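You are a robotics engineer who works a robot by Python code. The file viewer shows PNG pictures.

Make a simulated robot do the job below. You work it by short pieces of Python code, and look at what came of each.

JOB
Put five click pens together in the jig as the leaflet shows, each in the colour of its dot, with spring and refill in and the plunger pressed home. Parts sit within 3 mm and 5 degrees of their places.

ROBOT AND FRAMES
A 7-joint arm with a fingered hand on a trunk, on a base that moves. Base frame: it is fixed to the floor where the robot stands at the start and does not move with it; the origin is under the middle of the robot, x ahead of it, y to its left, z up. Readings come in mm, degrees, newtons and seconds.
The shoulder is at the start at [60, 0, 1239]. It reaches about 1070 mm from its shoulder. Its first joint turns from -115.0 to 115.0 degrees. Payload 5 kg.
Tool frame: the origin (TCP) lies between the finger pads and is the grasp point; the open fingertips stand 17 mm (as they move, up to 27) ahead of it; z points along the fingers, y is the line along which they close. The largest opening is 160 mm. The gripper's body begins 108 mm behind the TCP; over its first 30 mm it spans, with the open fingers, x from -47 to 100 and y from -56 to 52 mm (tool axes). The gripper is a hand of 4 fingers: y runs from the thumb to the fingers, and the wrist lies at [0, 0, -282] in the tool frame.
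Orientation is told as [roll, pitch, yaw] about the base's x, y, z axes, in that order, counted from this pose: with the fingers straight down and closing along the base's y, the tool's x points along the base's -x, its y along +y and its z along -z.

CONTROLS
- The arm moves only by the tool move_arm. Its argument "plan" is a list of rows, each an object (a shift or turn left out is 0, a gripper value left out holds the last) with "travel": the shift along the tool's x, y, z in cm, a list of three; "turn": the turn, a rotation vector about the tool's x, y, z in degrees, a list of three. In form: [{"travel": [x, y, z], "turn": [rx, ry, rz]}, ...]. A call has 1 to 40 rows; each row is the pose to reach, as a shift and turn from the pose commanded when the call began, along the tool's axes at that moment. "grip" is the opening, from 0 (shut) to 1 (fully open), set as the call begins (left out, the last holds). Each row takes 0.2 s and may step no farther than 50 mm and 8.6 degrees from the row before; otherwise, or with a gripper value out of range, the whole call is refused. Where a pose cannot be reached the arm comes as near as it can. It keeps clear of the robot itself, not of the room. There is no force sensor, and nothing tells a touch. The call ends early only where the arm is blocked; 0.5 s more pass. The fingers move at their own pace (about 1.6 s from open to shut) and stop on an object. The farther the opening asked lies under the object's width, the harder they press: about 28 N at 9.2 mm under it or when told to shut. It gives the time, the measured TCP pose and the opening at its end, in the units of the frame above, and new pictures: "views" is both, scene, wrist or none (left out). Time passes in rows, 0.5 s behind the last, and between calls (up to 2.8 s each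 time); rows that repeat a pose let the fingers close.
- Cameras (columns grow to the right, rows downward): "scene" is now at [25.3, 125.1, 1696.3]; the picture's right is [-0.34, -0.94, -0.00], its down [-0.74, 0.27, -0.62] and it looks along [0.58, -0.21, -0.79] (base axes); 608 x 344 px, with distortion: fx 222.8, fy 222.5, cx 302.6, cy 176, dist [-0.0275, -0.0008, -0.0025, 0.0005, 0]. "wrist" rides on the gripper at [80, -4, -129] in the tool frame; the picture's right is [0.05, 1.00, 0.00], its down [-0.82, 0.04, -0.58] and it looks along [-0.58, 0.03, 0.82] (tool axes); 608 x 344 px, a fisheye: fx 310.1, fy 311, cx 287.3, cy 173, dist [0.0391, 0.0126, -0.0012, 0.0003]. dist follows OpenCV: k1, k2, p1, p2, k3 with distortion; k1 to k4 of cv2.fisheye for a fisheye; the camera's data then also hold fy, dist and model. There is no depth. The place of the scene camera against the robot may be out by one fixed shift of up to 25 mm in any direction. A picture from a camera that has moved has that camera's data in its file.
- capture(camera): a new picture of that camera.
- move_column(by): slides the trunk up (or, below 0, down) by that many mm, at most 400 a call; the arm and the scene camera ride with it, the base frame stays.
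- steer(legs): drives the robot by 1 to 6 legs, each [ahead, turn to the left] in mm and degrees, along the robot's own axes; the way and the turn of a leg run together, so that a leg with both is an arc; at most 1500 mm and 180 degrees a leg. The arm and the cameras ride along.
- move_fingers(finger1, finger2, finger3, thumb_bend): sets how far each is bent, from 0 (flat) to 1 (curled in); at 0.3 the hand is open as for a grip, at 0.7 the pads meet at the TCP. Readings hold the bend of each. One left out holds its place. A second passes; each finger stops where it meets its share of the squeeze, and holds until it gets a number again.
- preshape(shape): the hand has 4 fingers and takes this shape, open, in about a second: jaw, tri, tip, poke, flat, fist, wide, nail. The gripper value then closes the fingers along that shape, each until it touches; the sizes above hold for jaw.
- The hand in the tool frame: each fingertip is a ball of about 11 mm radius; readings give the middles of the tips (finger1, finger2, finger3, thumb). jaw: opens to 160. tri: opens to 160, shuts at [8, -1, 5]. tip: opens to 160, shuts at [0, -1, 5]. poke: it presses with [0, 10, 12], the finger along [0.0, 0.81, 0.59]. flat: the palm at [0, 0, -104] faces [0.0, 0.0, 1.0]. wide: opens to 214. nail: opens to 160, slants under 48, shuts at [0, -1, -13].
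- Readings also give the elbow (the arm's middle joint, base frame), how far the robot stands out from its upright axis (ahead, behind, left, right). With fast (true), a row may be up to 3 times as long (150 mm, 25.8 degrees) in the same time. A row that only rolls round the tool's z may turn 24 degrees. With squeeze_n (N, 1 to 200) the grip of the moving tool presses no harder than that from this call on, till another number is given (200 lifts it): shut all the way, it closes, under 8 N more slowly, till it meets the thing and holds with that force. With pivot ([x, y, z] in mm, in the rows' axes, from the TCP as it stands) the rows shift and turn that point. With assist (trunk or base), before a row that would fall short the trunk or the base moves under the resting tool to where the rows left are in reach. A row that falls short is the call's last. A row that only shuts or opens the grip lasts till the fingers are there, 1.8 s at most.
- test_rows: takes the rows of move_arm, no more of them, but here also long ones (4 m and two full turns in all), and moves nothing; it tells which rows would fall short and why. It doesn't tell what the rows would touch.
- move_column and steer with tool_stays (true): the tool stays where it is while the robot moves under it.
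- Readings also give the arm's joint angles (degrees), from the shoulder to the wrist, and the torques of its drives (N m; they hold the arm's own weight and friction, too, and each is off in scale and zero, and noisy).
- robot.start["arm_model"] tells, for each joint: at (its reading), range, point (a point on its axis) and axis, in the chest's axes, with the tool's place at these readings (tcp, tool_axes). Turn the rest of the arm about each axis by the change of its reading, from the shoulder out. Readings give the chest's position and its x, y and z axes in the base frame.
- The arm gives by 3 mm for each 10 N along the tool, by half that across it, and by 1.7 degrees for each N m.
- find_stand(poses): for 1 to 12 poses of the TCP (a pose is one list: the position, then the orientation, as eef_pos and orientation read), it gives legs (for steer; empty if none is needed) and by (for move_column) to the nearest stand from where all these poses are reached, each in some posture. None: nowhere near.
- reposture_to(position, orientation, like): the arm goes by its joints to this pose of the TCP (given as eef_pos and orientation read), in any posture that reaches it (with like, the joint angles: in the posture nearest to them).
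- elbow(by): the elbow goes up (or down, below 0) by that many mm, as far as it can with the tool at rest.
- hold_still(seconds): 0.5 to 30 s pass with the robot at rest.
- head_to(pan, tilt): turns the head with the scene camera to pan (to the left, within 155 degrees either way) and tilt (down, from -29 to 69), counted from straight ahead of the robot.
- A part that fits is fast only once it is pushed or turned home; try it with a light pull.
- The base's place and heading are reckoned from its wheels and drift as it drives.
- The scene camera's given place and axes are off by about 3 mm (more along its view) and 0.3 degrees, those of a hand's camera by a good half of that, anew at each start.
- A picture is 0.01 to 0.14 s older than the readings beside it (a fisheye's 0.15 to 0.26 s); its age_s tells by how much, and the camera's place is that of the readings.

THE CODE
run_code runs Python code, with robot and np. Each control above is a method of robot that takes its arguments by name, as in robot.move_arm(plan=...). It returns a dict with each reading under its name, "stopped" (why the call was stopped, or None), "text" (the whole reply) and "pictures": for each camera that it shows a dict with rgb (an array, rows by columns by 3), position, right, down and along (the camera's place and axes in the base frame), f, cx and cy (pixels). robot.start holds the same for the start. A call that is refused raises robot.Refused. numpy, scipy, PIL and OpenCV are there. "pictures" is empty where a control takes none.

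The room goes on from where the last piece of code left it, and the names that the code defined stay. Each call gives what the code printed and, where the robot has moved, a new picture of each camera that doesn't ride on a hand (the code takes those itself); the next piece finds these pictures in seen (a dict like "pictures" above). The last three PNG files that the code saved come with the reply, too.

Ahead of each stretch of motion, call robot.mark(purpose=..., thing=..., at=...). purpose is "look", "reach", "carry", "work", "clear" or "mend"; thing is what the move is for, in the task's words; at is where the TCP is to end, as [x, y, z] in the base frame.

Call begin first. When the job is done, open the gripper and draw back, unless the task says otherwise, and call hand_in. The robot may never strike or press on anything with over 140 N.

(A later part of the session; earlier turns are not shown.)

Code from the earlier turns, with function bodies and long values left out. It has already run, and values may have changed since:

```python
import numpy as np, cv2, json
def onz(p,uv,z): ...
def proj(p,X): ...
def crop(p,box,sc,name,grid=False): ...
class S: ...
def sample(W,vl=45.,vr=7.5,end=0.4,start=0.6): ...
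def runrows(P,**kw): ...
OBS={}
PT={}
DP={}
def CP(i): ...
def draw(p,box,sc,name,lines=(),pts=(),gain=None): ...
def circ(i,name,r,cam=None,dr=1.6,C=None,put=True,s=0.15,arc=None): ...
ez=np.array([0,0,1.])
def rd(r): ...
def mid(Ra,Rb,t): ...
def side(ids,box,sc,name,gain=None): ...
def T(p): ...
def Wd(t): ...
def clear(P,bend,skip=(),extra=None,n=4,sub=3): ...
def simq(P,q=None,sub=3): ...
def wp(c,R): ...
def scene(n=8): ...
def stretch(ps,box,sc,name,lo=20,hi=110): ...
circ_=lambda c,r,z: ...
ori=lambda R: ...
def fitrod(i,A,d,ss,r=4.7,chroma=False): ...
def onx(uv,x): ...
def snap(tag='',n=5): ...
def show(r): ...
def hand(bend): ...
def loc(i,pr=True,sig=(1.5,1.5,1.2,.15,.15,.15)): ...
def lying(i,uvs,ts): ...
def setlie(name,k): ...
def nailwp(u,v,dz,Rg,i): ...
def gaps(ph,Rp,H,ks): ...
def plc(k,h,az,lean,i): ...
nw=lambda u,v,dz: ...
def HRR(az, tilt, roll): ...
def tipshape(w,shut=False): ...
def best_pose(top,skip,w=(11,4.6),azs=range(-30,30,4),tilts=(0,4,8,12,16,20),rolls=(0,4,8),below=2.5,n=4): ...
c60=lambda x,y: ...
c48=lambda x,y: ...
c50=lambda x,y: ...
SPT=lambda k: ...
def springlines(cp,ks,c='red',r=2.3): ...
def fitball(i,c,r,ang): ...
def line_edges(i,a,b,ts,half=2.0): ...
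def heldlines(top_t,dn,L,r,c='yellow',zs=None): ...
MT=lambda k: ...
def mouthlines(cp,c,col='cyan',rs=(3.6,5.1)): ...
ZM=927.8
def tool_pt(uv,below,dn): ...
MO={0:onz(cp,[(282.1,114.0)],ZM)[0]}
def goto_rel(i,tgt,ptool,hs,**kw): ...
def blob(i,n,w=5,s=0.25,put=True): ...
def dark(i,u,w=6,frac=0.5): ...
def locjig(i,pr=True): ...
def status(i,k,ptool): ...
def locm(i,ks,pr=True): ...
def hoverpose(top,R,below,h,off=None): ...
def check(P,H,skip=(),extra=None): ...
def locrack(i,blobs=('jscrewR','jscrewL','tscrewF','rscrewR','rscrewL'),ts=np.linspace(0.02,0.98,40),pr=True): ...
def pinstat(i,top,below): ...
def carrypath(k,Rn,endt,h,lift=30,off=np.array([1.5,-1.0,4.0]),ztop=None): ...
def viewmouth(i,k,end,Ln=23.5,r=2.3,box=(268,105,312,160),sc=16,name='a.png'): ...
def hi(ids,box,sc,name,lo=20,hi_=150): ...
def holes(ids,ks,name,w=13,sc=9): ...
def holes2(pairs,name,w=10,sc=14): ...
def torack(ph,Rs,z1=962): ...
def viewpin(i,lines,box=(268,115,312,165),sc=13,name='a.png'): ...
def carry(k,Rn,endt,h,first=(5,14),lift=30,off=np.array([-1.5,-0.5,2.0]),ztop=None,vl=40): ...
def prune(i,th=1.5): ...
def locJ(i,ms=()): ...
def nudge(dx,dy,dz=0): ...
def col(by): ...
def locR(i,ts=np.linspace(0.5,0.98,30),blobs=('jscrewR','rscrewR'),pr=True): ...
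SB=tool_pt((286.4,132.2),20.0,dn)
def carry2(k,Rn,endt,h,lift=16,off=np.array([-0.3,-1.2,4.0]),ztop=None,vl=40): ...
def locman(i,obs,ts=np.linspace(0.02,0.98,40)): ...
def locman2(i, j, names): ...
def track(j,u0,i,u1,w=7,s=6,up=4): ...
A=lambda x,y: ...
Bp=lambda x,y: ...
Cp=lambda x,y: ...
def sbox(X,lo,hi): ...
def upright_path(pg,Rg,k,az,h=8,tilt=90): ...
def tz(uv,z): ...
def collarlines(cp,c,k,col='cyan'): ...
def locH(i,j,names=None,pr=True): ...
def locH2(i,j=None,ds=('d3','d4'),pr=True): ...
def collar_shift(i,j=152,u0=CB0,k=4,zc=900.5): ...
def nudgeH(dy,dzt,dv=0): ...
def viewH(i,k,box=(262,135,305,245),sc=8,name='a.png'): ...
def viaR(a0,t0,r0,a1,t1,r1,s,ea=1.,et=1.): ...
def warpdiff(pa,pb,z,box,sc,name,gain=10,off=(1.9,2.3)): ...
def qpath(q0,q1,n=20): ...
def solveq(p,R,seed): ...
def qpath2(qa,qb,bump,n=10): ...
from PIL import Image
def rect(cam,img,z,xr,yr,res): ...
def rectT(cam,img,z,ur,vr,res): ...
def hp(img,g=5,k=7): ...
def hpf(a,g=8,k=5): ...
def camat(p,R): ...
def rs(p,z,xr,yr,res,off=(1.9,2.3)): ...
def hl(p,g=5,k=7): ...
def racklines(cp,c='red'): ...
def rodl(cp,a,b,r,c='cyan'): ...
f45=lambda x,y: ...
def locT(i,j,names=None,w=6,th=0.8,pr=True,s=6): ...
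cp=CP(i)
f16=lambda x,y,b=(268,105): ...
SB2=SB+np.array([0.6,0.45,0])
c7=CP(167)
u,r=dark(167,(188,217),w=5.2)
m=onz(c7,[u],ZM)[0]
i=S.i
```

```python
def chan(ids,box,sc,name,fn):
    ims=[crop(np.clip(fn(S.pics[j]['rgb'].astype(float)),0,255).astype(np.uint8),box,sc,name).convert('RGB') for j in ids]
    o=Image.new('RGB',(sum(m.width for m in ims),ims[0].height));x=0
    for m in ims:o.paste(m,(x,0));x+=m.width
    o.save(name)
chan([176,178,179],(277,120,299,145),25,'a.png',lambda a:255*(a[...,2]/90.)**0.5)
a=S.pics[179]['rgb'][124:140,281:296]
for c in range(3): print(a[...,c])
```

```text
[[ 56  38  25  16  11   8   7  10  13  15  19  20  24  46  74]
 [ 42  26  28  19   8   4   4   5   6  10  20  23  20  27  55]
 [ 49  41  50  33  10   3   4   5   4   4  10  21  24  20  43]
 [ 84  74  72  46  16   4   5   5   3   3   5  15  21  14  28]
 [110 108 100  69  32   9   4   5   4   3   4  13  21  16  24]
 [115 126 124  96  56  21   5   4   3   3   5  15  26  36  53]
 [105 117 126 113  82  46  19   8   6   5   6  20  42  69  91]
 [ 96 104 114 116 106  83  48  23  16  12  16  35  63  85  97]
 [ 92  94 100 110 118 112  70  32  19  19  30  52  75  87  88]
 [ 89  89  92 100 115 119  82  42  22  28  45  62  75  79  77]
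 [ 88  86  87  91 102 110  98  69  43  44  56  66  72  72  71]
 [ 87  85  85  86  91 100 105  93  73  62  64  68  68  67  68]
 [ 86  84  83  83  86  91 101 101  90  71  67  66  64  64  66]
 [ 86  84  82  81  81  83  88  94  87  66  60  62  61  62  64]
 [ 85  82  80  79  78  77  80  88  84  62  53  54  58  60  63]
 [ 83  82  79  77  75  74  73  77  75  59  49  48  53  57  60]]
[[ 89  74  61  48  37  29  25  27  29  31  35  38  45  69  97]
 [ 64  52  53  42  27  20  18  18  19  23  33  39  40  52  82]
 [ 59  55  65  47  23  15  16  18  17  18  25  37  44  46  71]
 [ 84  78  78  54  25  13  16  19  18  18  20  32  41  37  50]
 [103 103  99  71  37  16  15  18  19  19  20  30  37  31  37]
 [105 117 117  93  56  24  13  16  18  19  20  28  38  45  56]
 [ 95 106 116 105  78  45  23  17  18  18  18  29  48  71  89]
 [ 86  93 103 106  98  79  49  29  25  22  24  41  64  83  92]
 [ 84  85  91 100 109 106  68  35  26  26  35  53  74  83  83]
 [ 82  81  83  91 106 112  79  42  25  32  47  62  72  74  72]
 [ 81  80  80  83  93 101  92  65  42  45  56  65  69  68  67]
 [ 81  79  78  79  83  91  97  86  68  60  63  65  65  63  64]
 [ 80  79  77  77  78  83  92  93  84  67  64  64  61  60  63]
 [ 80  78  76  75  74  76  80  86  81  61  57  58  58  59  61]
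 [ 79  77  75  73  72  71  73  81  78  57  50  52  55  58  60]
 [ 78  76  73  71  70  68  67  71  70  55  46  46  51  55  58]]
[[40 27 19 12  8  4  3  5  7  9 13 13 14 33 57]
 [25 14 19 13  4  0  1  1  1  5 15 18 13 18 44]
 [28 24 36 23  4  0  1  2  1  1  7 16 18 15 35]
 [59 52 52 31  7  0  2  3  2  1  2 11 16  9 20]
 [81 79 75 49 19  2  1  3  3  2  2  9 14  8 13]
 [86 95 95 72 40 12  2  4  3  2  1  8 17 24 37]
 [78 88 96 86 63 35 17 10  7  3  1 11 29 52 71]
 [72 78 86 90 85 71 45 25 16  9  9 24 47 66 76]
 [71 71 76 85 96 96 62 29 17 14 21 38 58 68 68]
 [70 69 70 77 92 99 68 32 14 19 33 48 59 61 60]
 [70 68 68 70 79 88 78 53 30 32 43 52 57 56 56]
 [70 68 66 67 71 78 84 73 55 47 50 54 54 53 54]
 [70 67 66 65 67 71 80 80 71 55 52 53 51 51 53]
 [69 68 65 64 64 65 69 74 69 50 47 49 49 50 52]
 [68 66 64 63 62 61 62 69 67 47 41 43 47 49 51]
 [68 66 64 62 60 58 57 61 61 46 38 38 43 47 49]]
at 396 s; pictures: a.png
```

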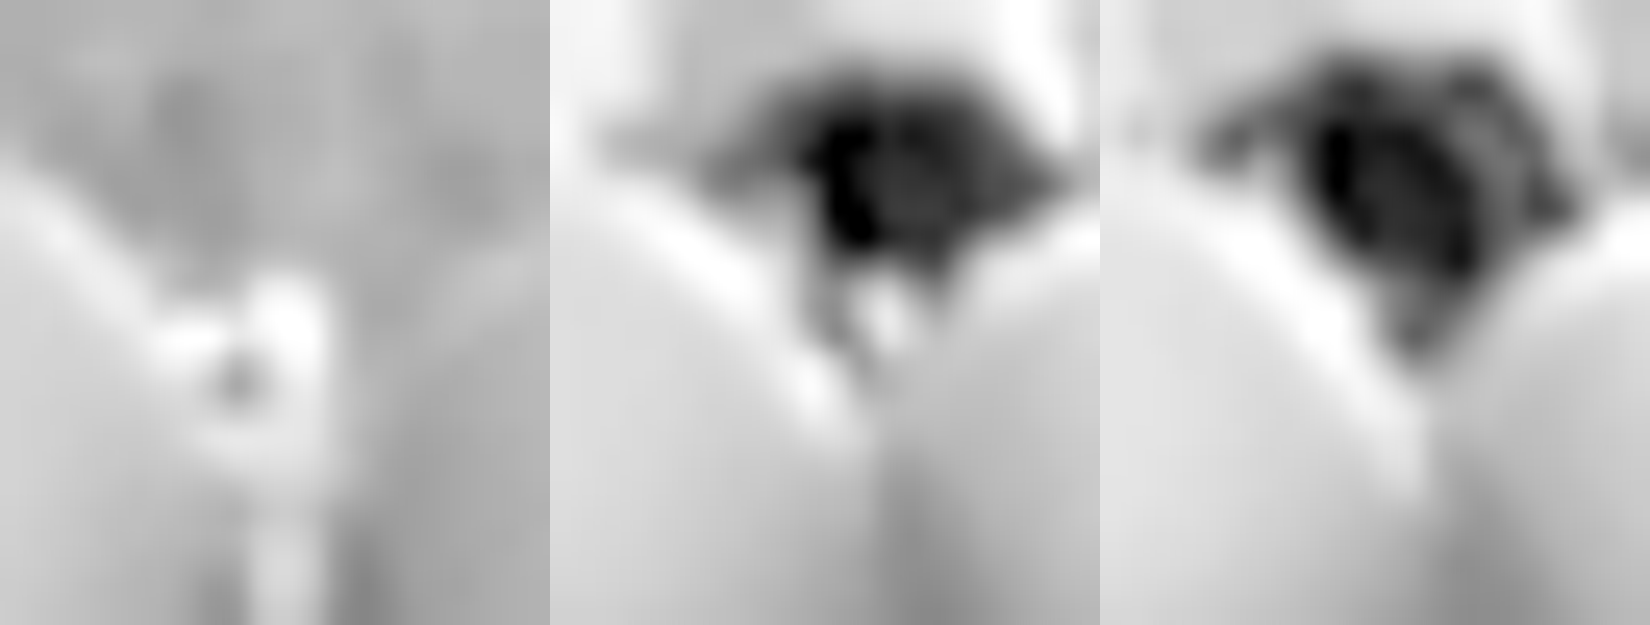

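```python
SB4=SB+np.array([-0.3,-0.15,-0.3])
nudge(0.6,1.5,-1.5);p=snap('spring over green d',n=16);i=S.i;locJ(i,(2,3,4));status(i,1,SB4)
viewmouth(i,1,SB4,box=(274,112,306,145),sc=26)
```

```text
t 396.3 stop None T [ 564.9 -237.3  954.5] w 1.5 q [34.3, 39.7, 27.3, 107.2, -46.8, 43.6, 102.1] chest 1238.0
   err [-0.5  1.9  4.5] [0.42 0.03 0.02]
pic 180 spring over green d
loc 180 [ 2.03 -0.64  1.53  0.01 -0.11 -0.02] sd [0.18 0.19 0.22] res {'jscrewL': [-0.1, -0.1], 'jscrewR': [0.0, 0.2], 'tscrewF': [-0.2, 0.2], 'd2': [0.1, -0.3], 'd3': [0.2, -0.0], 'd4': [0.0, -0.1], 'm2': [0.1, -0.1], 'm3': [-0.3, 0.2], 'm4': [0.0, -0.0]}
end above mouth 3.6 needed shift tool [ 0.22 -0.58 -0.03]
at 397 s; pictures: scene, a.png
```

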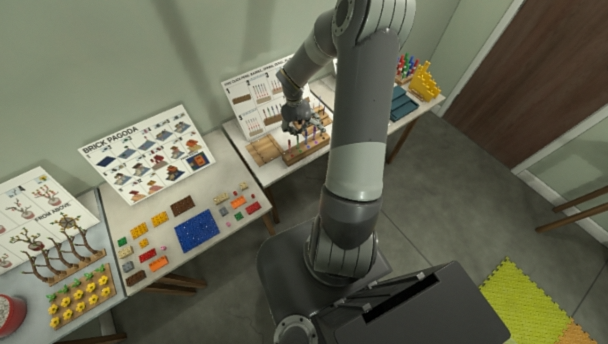

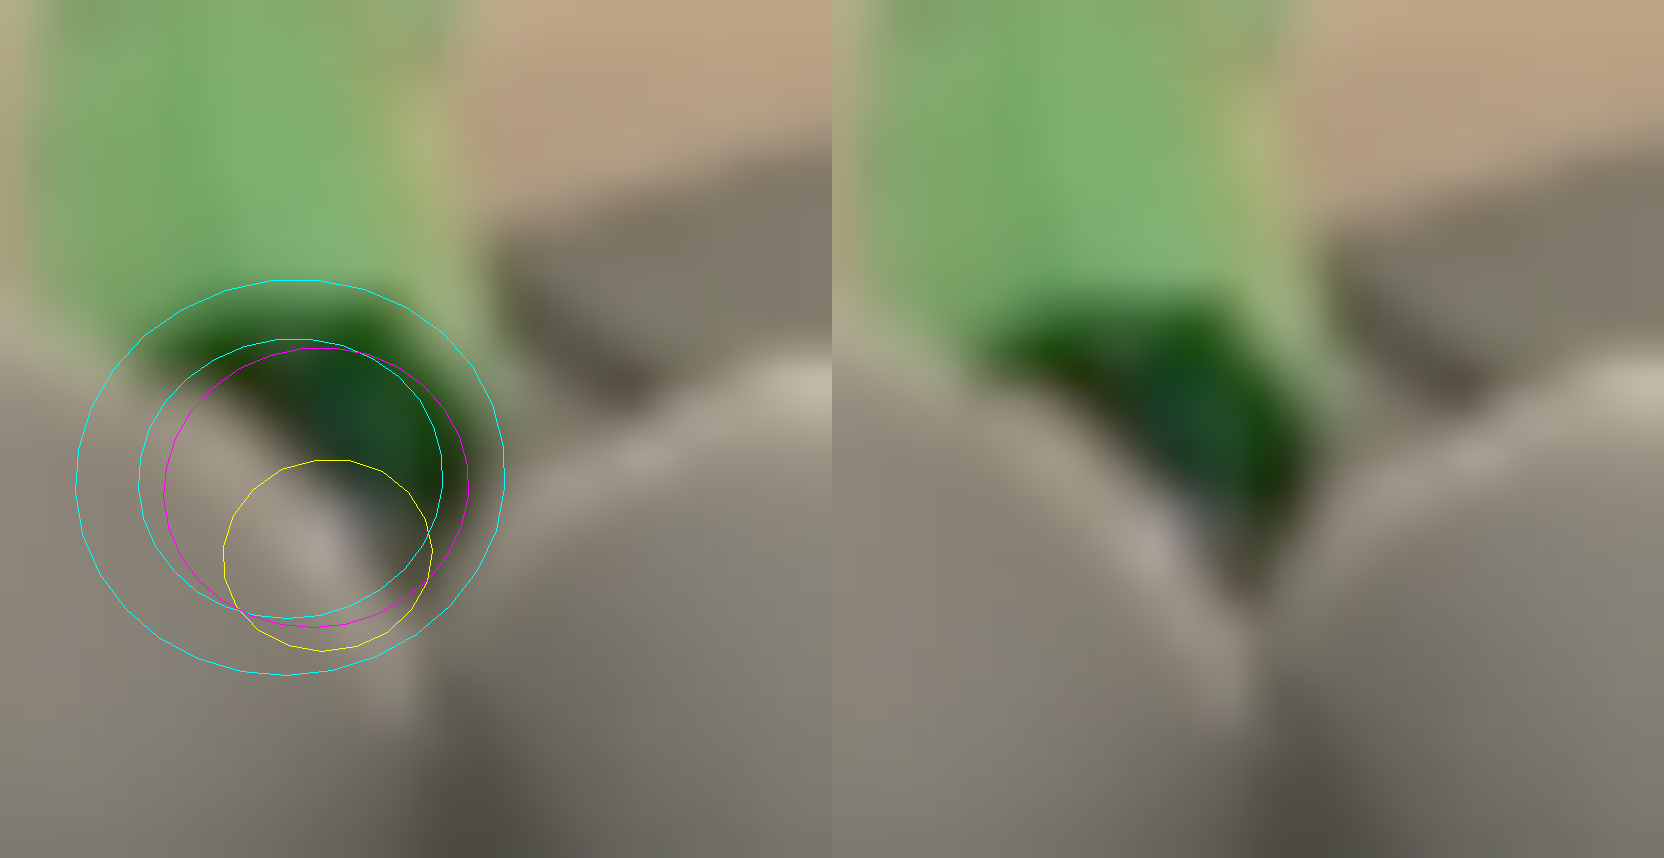

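```python
nudge(0,-0.65,0);p=snap('spring over green e',n=16);i=S.i;locJ(i,(2,3,4));status(i,1,SB4)
viewmouth(i,1,SB4,box=(274,112,306,145),sc=26)
```

```text
t 397.5 stop None T [ 564.9 -237.7  953. ] w 0.0 q [34.2, 39.7, 27.2, 107.4, -46.8, 43.3, 102.3] chest 1238.0
   err [-0.5  0.9  3. ] [0.42 0.03 0.02]
pic 181 spring over green e
loc 181 [1.36 0.28 1.93 0.13 0.03 0.05] sd [0.17 0.19 0.2 ] res {'jscrewL': [-0.1, 0.1], 'jscrewR': [-0.0, 0.1], 'tscrewF': [0.1, 0.1], 'd0': [-0.2, -0.1], 'd2': [0.1, -0.0], 'd3': [0.2, -0.0], 'd4': [-0.1, -0.1], 'm2': [-0.0, -0.0], 'm3': [0.3, -0.1], 'm4': [-0.1, 0.1]}
end above mouth 2.8 needed shift tool [ 0.97 -0.24  0.05]
at 398 s; pictures: scene, a.png
```

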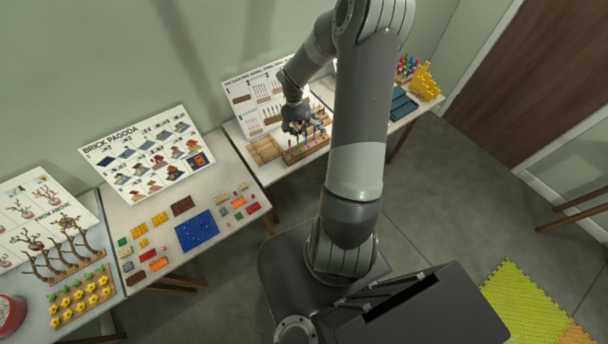

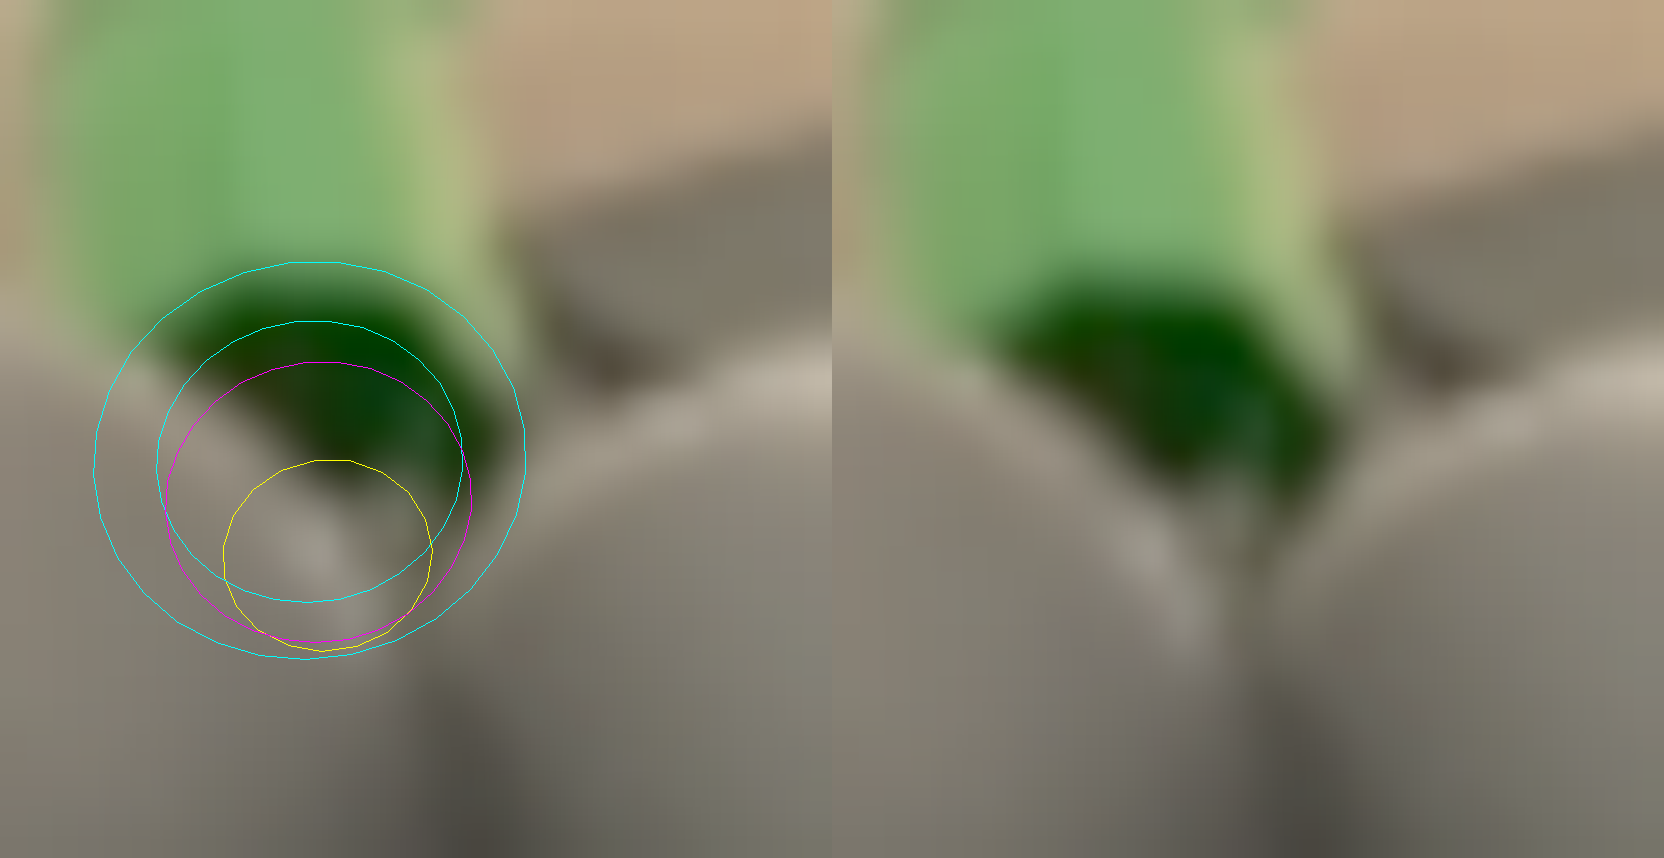

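```python
nudge(0.8,-0.1,0);p=snap('spring over green f',n=16);i=S.i;locJ(i,(2,3,4));status(i,1,SB4);print(S.last['fingertips'])
viewmouth(i,1,SB4,box=(274,112,306,145),sc=26)
```

```text
t 398.3 stop None T [ 566.6 -237.9  953.6] w 0.0 q [34.2, 39.7, 27.3, 107.1, -46.8, 43.6, 102.2] chest 1238.0
   err [0.4 1.  3.6] [0.42 0.03 0.02]
pic 182 spring over green f
loc 182 [ 1.43 -0.37  1.06  0.18 -0.07  0.01] sd [0.18 0.2  0.22] res {'jscrewL': [-0.1, -0.1], 'jscrewR': [-0.1, 0.2], 'tscrewF': [-0.2, 0.2], 'd2': [0.1, -0.2], 'd3': [0.2, -0.0], 'd4': [0.0, -0.2], 'm2': [0.1, -0.2], 'm3': [-0.1, 0.2], 'm4': [-0.1, 0.1]}
end above mouth 3.8 needed shift tool [-0.3   0.42  0.01]
[[30.9, 105.0, -0.8], [0.4, 8.9, 5.9], [-29.7, 105.3, -1.3], [-0.1, -12.1, 4.1]]
at 399 s; pictures: scene, a.png
```

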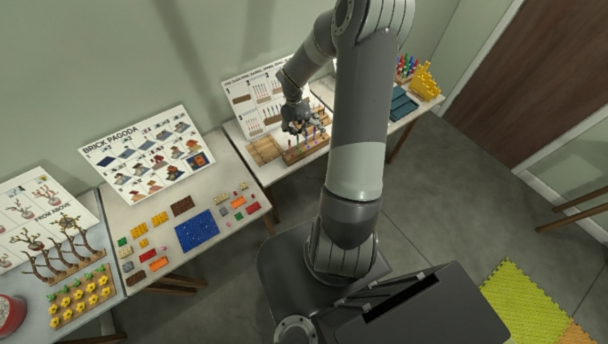

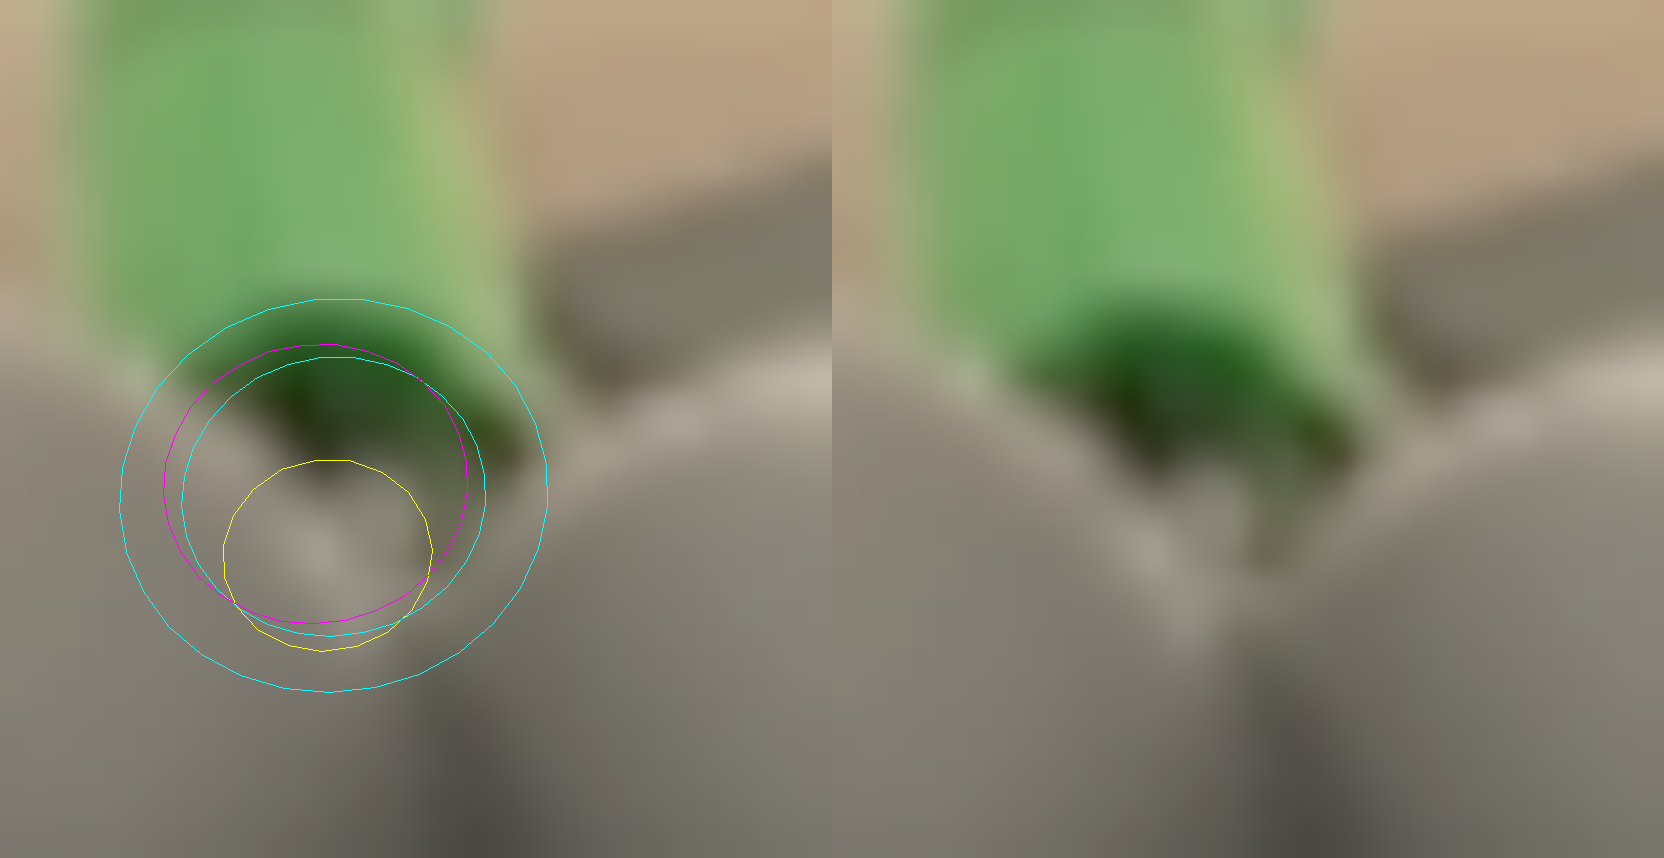

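```python
col(-6.5);S.last=robot.hold_still(seconds=0.5);p=snap('spring in green g',n=16);i=S.i;locJ(i,(2,3,4));status(i,1,SB4);print(S.last['fingertips'])
viewmouth(i,1,SB4,box=(268,100,312,160),sc=17)
```

```text
t 399.6 stop None T [ 566.8 -237.1  947.8] w 0.0 q [34.5, 39.7, 27.8, 107.1, -47.2, 43.9, 102.3] chest 1231.2
   err [0.5 1.9 4.3] [0.42 0.03 0.02]
pic 183 spring in green g
loc 183 [ 1.86 -0.62  2.81  0.08  0.02  0.03] sd [0.17 0.19 0.21] res {'jscrewL': [-0.1, -0.1], 'jscrewR': [-0.0, 0.3], 'tscrewF': [-0.2, 0.2], 'd2': [0.2, -0.3], 'd3': [0.1, -0.0], 'd4': [-0.0, -0.1], 'm2': [-0.2, 0.0], 'm3': [0.2, -0.1], 'm4': [-0.0, 0.1]}
end above mouth -2.7 needed shift tool [-0.55  0.32 -0.02]
[[30.9, 105.0, -0.8], [0.4, 8.9, 5.9], [-29.7, 105.3, -1.3], [-0.1, -12.1, 4.1]]
at 400 s; pictures: scene, a.png
```

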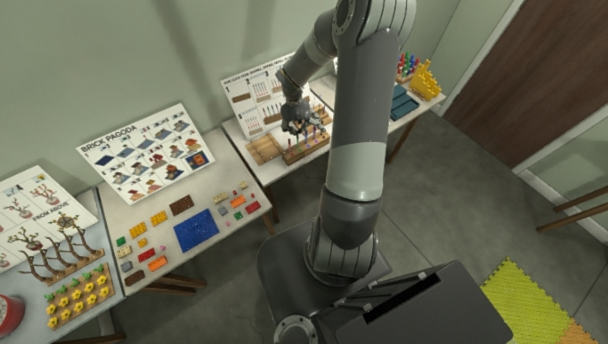

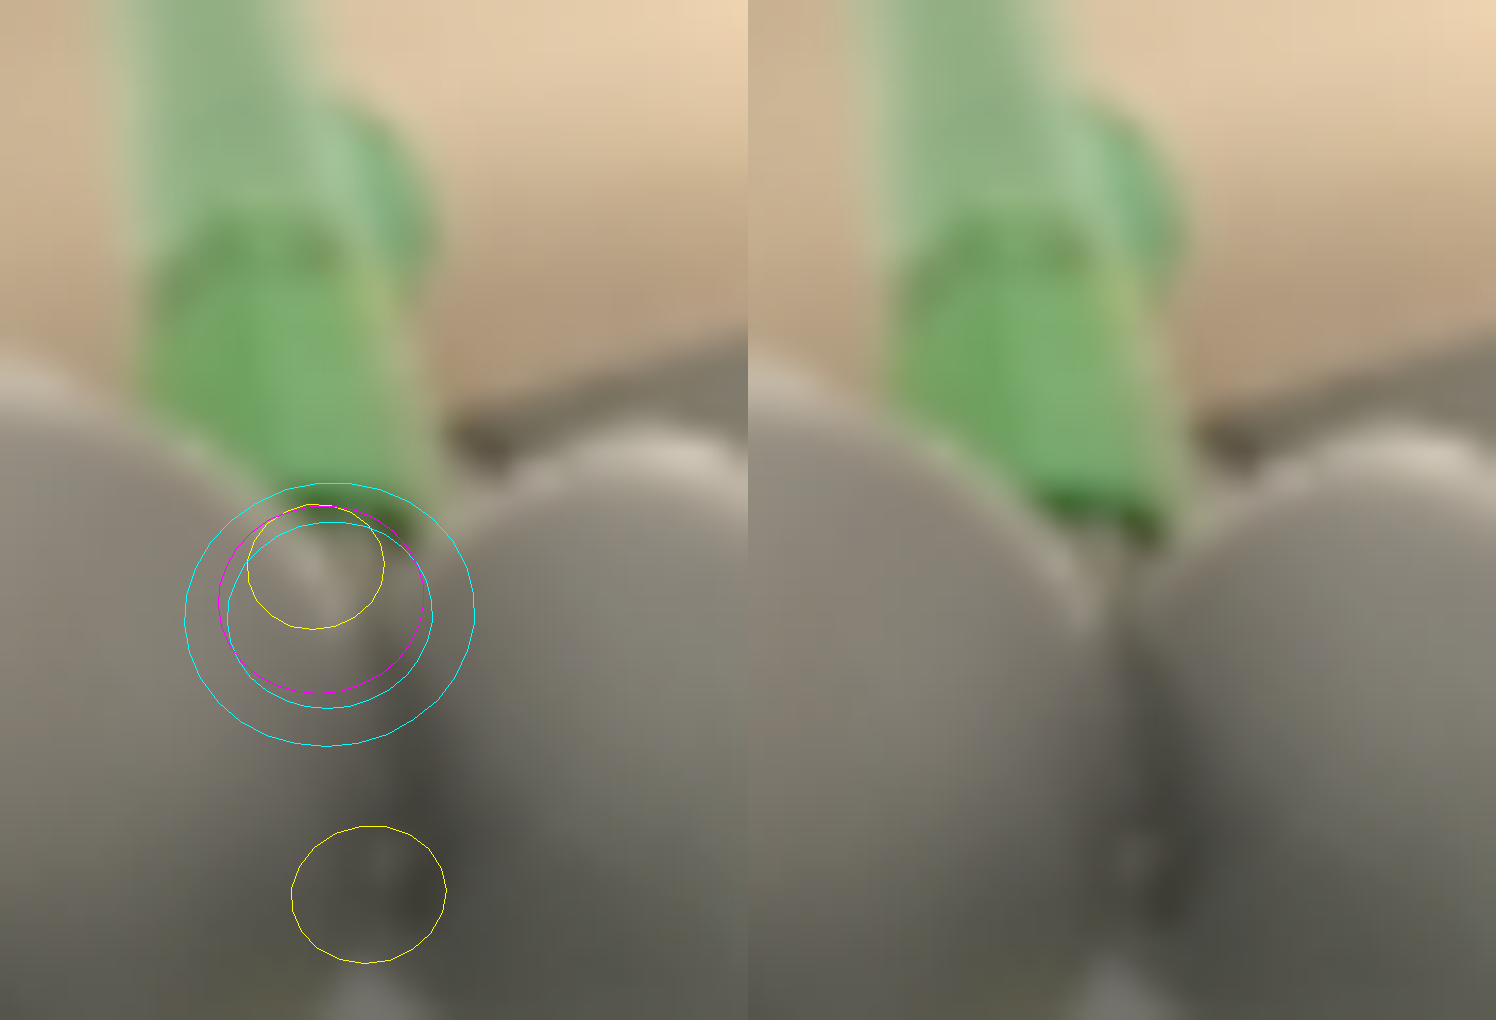

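```python
col(-5.8);S.last=robot.hold_still(seconds=0.5);p=snap('spring in green h',n=16);i=S.i;locJ(i,(2,3,4));status(i,1,SB4);print(S.last['fingertips'])
viewmouth(i,1,SB4,box=(268,105,312,175),sc=14)
side([128,182,183,i],(275,135,307,175),13,'b.png',gain=0.6)
```

```text
t 400.9 stop None T [ 565.8 -237.8  943. ] w 0.0 q [34.5, 39.8, 27.7, 107.0, -47.2, 43.9, 102.3] chest 1225.6
   err [-0.4  1.   5.3] [0.42 0.03 0.02]
pic 184 spring in green h
loc 184 [ 2.96 -0.73  2.31  0.05 -0.03  0.08] sd [0.17 0.2  0.21] res {'jscrewL': [-0.3, 0.1], 'jscrewR': [0.1, 0.1], 'tscrewF': [0.0, 0.1], 'd3': [0.2, -0.1], 'd4': [-0.1, -0.1], 'm2': [0.3, -0.2], 'm3': [-0.3, 0.2], 'm4': [0.1, 0.0]}
end above mouth -8.3 needed shift tool [-0.59  0.52 -0.  ]
[[30.9, 105.0, -0.8], [0.4, 8.9, 5.9], [-29.7, 105.3, -1.3], [-0.1, -12.1, 4.1]]
at 401 s; pictures: scene, a.png, b.png
```

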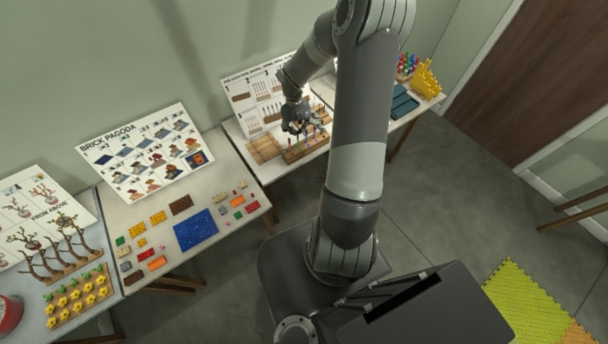

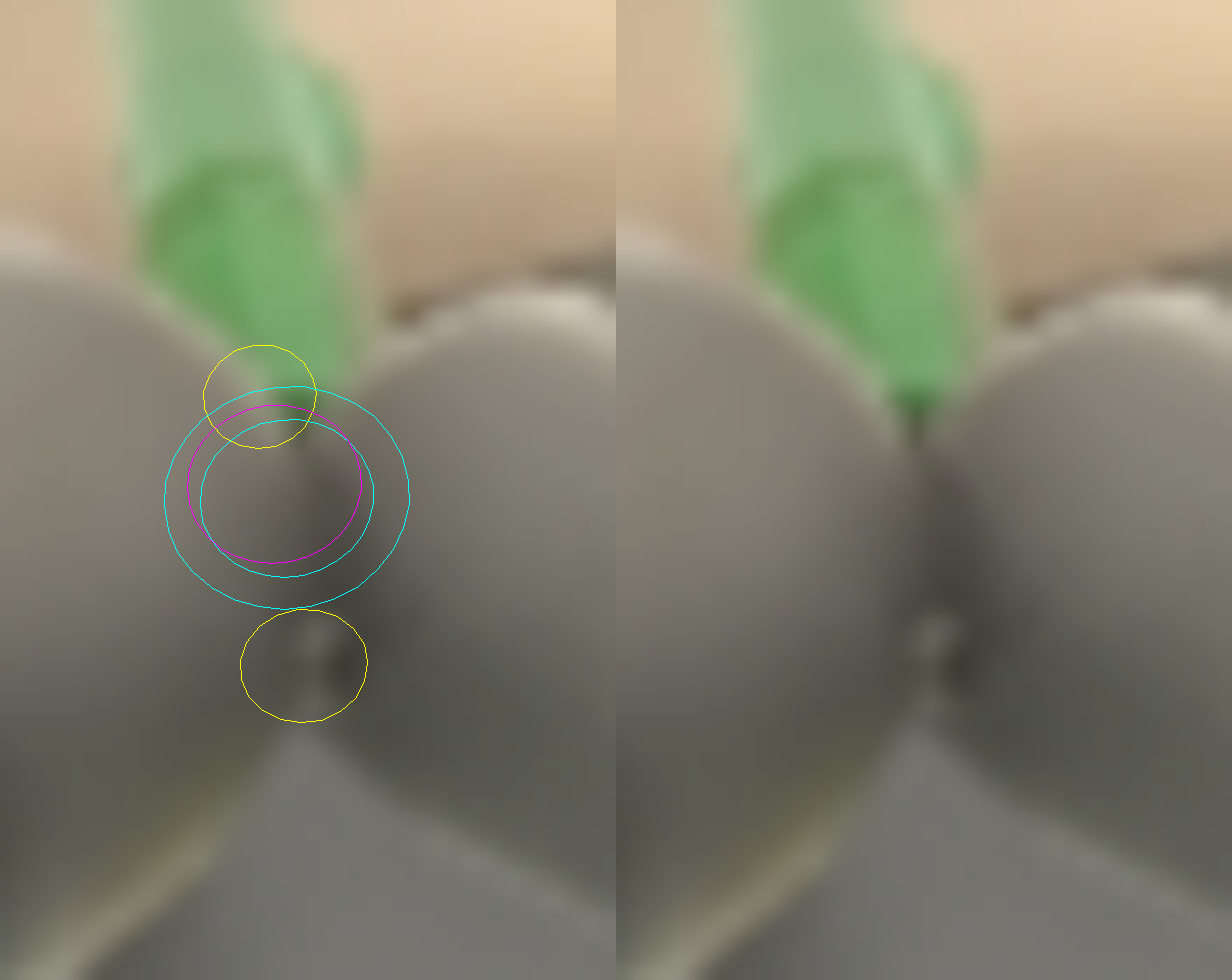

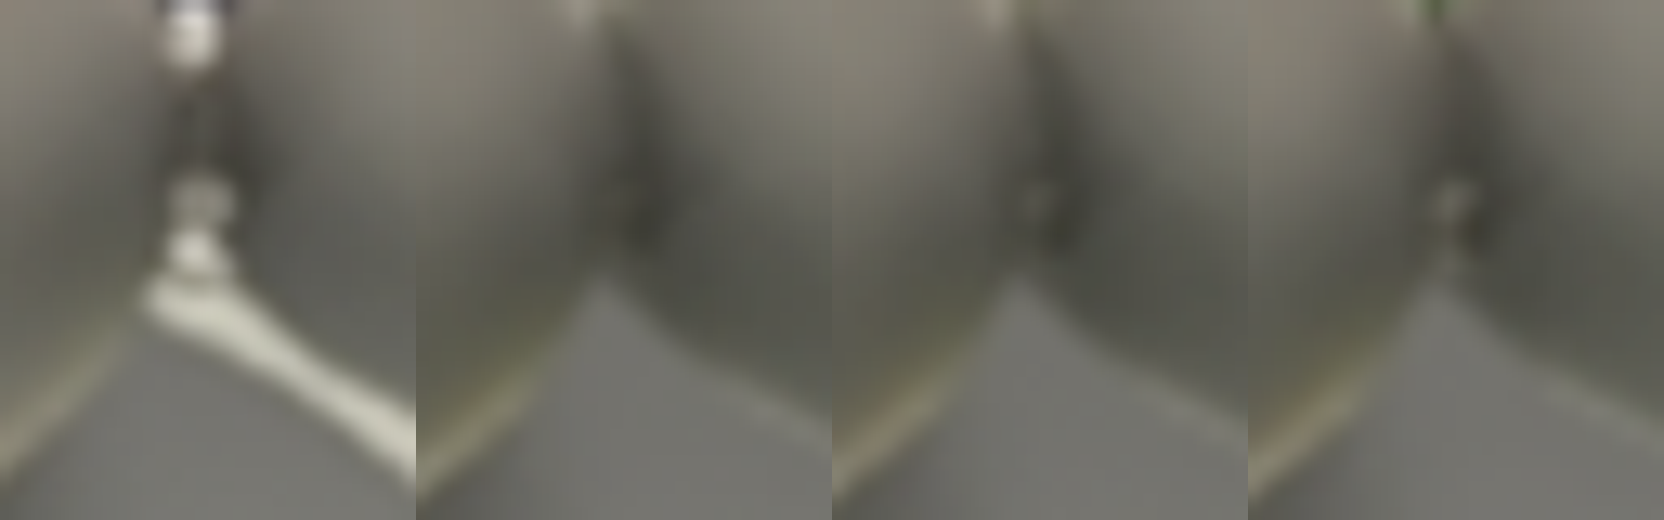

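```python
robot.mark(purpose='clear',thing='spring',at=[float(x) for x in S.p])
rd(runrows([(S.p,S.R)],grip=10/160,squeeze_n=30));S.last=robot.hold_still(seconds=0.5);p=snap('green spring released b',n=16);i=S.i;locJ(i,(2,3,4))
holes2([(i,1),(182,1),(116,1),(102,0),(129,2),(128,2),(i,0),(i,2)],'a.png')
draw(p,(240,60,340,170),8,'b.png',gain=0.7)
```

```text
t 402.7 stop None T [ 566.  -237.8  942.6] w 10.4 q [34.5, 39.8, 27.7, 107.0, -47.2, 43.8, 102.3] chest 1225.6
   err [-0.2  1.   4.9] [0.42 0.03 0.02]
t 402.7 stop None T [ 566.  -237.8  942.6] w 10.4 q [34.5, 39.8, 27.7, 107.0, -47.2, 43.8, 102.3] chest 1225.6
   err [-0.2  1.   4.9] [0.42 0.03 0.02]
   tips [[30.0, 122.2, -13.0], [0.2, 15.0, 5.7], [-30.3, 124.4, -14.2], [0.4, -17.4, 3.4]] [0.04, 0.68, 0.02, 0.67] tq [0.37, -22.27, 3.99, -8.78, -0.21, -0.18, 0.14]
pic 185 green spring released b
loc 185 [ 3.06 -0.75  2.33  0.06 -0.02  0.06] sd [0.17 0.19 0.21] res {'jscrewL': [-0.2, 0.1], 'jscrewR': [0.0, 0.1], 'tscrewF': [0.0, -0.0], 'd3': [0.2, -0.1], 'd4': [-0.1, -0.1], 'm2': [0.2, -0.2], 'm3': [-0.2, 0.2], 'm4': [0.1, -0.0]}
at 403 s; pictures: scene, a.png, b.png
```

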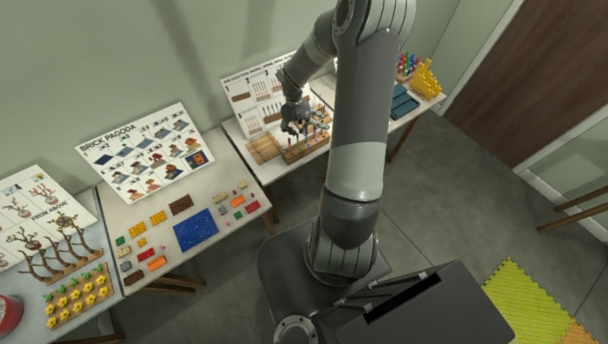

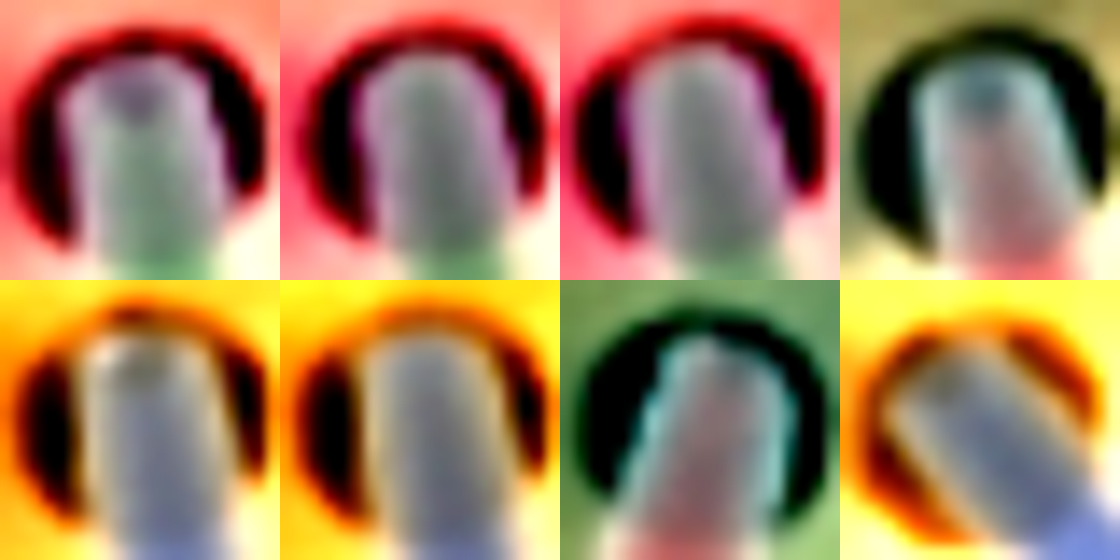

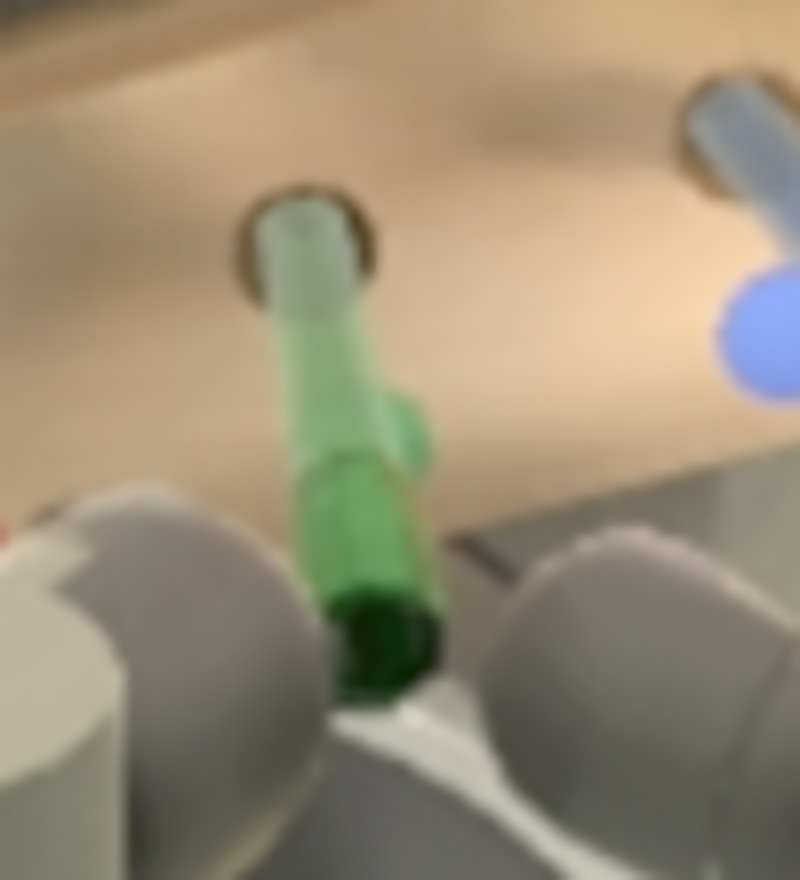

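```python
side([116,182,185],(270,105,340,160),8,'a.png',gain=0.7)
for j in (116,182,185): print(j,onz(CP(j),[(300.5,130)],0).round())
ims=[]
for j in (116,177,185):
    m=np.clip(rect(CP(j),S.pics[j]['rgb'],0,(-100,600),(-800,0),1.4),0,255);ims.append(np.clip((m/255.)**0.8*330,0,255).astype(np.uint8))
Image.fromarray(np.hstack(ims)).save('b.png')
```

```text
116 [[ 271. -234.    0.]]
182 [[ 183. -212.    0.]]
185 [[ 188. -213.    0.]]
at 403 s; pictures: a.png, b.png
```

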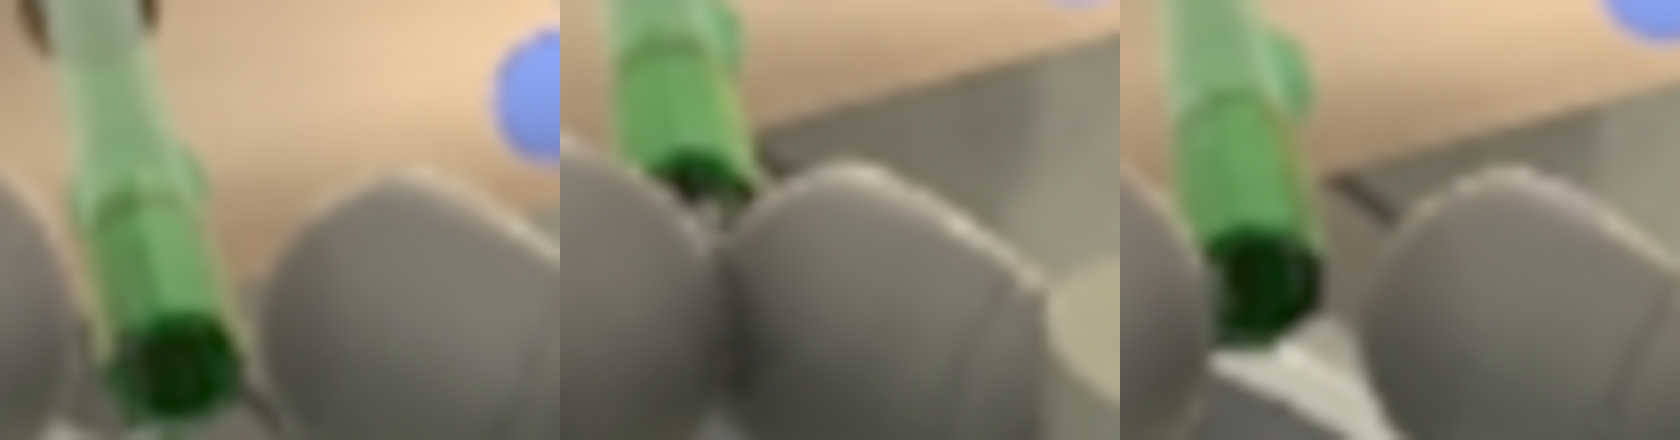

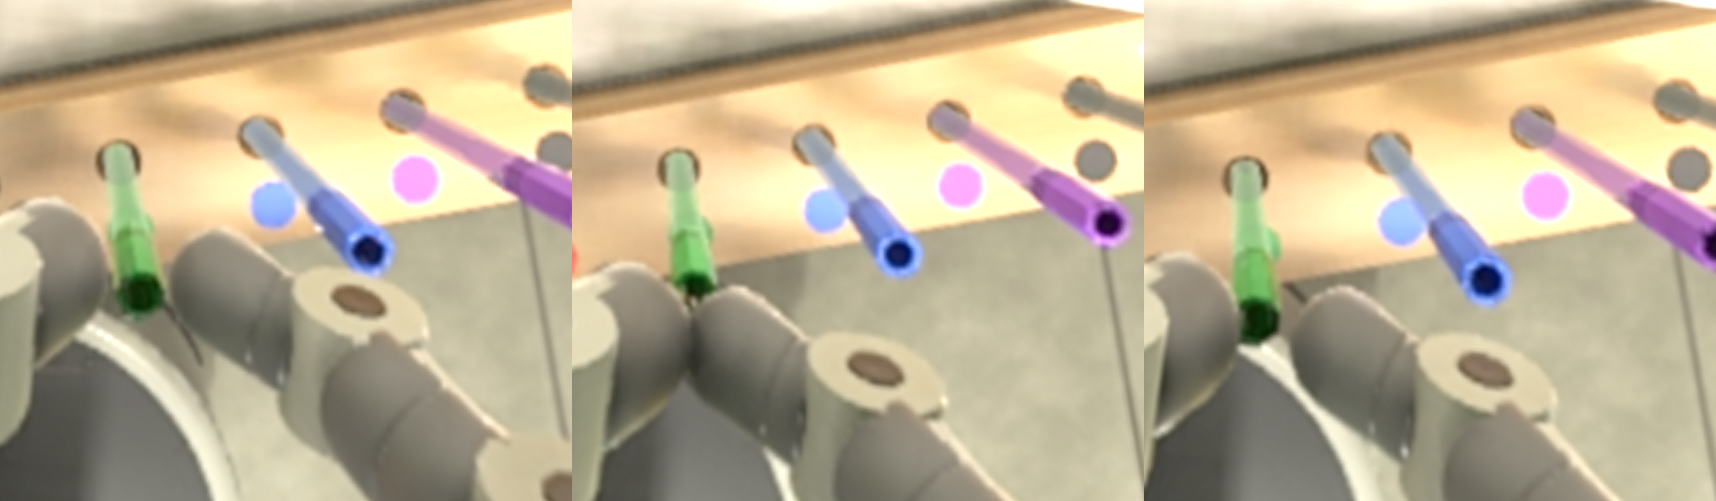

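```python
Rl=HRR(6,14,0);pl=Wd([455,-345,985])
c=camat(pl,Rl);print(T(c['position']))
for t in [(568,-374,837),(568,-328,837),(520,-200,782),(520,-500,782),(500,-340,0),(300,-340,0),(400,0,0),(400,-700,0)]: print(t,proj(c,Wd(t)).round())
P=sample([(S.p+ez*22,S.R),(Wd([530,-275,982]),mid(S.R,Rl,.45)),(pl,Rl)],start=0.45);check(P,tipshape(10));print(simq(P)[-1])
```

```text
[ 501.3  -342.84 1132.36]
(568, -374, 837) [[316. -15.]]
(568, -328, 837) [[266. -14.]]
(520, -200, 782) [[158.  49.]]
(520, -500, 782) [[420.  44.]]
(500, -340, 0) [[283.  57.]]
(300, -340, 0) [[284. 112.]]
(400, 0, 0) [[192.  90.]]
(400, -700, 0) [[381.  85.]]
q range [ 36.  32.  29. 107. -46.  32.  64.] [ 73.  37.  44. 119. -36.  46. 100.] max step [10.2  3.5  4.1  4.3  3.1  5.8  9.6]
6 rows; nearest: [(6.5, 'bar1', 'thtip', 0), (17.5, 'bar2', 'f2tip', 0), (20.3, 'bar0', 'thtip', 0), (37.1, 'bar4', 'f1tip', 0)]
every row is in reach
[ 73.25  32.8   44.32 119.44 -36.2   32.32  63.9 ]
at 403 s; pictures: scene
```

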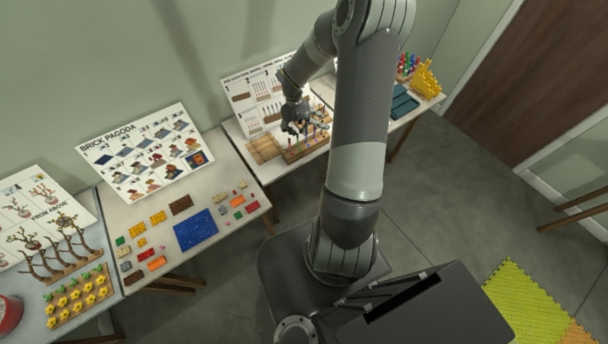

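```python
Rl=HRR(2,25,0);pl=Wd([480,-340,985])
c=camat(pl,Rl);print(T(c['position']))
for t in [(568,-374,837),(568,-328,837),(520,-200,782),(520,-500,782),(500,-340,0),(300,-340,0),(400,0,0),(400,-700,0)]: print(t,proj(c,Wd(t)).round())
p0=S.p.copy();P=[(S.p+ez*20,S.R)];S.p=P[0][0]
try: P+=sample([(Wd([545,-265,984]),mid(S.R,Rl,.35)),(pl,Rl)],start=0.6)
finally: S.p=p0
check(P,tipshape(10));print(simq(P)[-1]);clear(P[1:],tipshape(60))
robot.mark(purpose='mend',thing='lost spring',at=[float(x) for x in pl])
rd(runrows(P,grip=0.7));S.last=robot.hold_still(seconds=0.5);p=snap('search floor',n=20);i=S.i
crop(p,(0,0,608,344),3,'a.png');crop(hp(p['rgb']).astype(np.uint8),(0,0,608,344),3,'b.png')
```

```text
[ 497.68 -336.89 1138.43]
(568, -374, 837) [[312.  42.]]
(568, -328, 837) [[265.  46.]]
(520, -200, 782) [[164. 112.]]
(520, -500, 782) [[414.  89.]]
(500, -340, 0) [[282. 116.]]
(300, -340, 0) [[287. 170.]]
(400, 0, 0) [[194. 153.]]
(400, -700, 0) [[379. 135.]]
q range [ 35.  30.  29. 107. -46.  16.  76.] [ 77.  38.  47. 125. -37.  46. 100.] max step [11.3  4.1  4.5  5.8  2.8  9.8  6.8]
6 rows; nearest: [(5.7, 'bar1', 'thtip', 0), (16.8, 'bar2', 'f2tip', 0), (19.6, 'bar0', 'thtip', 0), (36.1, 'bar4', 'f1tip', 0)]
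every row is in reach
[ 77.4   33.42  47.14 124.89 -36.99  15.59  75.82]
5 rows; nearest: [(11.4, 'bar0', 'thtip', 0), (14.9, 'bar2', 'f2tip', 0), (23.0, 'bar1', 'thtip', 0), (38.1, 'bar3', 'f2tip', 0)]
t 404.9 stop None T [ 482.1 -339.2  990.6] w 109.2 q [76.8, 32.9, 46.4, 125.0, -34.3, 15.0, 73.3] chest 1225.8
   err [1.9 1.2 5.6] [ 0.28 -0.19  0.53]
t 404.9 stop None T [ 482.1 -339.2  990.6] w 109.2 q [76.8, 32.9, 46.4, 125.0, -34.3, 15.0, 73.3] chest 1225.8
   err [1.9 1.2 5.6] [ 0.28 -0.19  0.53]
   tips [[29.8, 123.7, -14.6], [0.1, 66.2, 6.6], [-30.3, 122.2, -11.9], [-0.3, -67.2, 3.1]] [0.02, 0.42, 0.03, 0.43] tq [-0.31, -16.37, 5.42, -8.17, 0.04, -0.73, 0.16]
pic 186 search floor
at 405 s; pictures: scene, a.png, b.png
```

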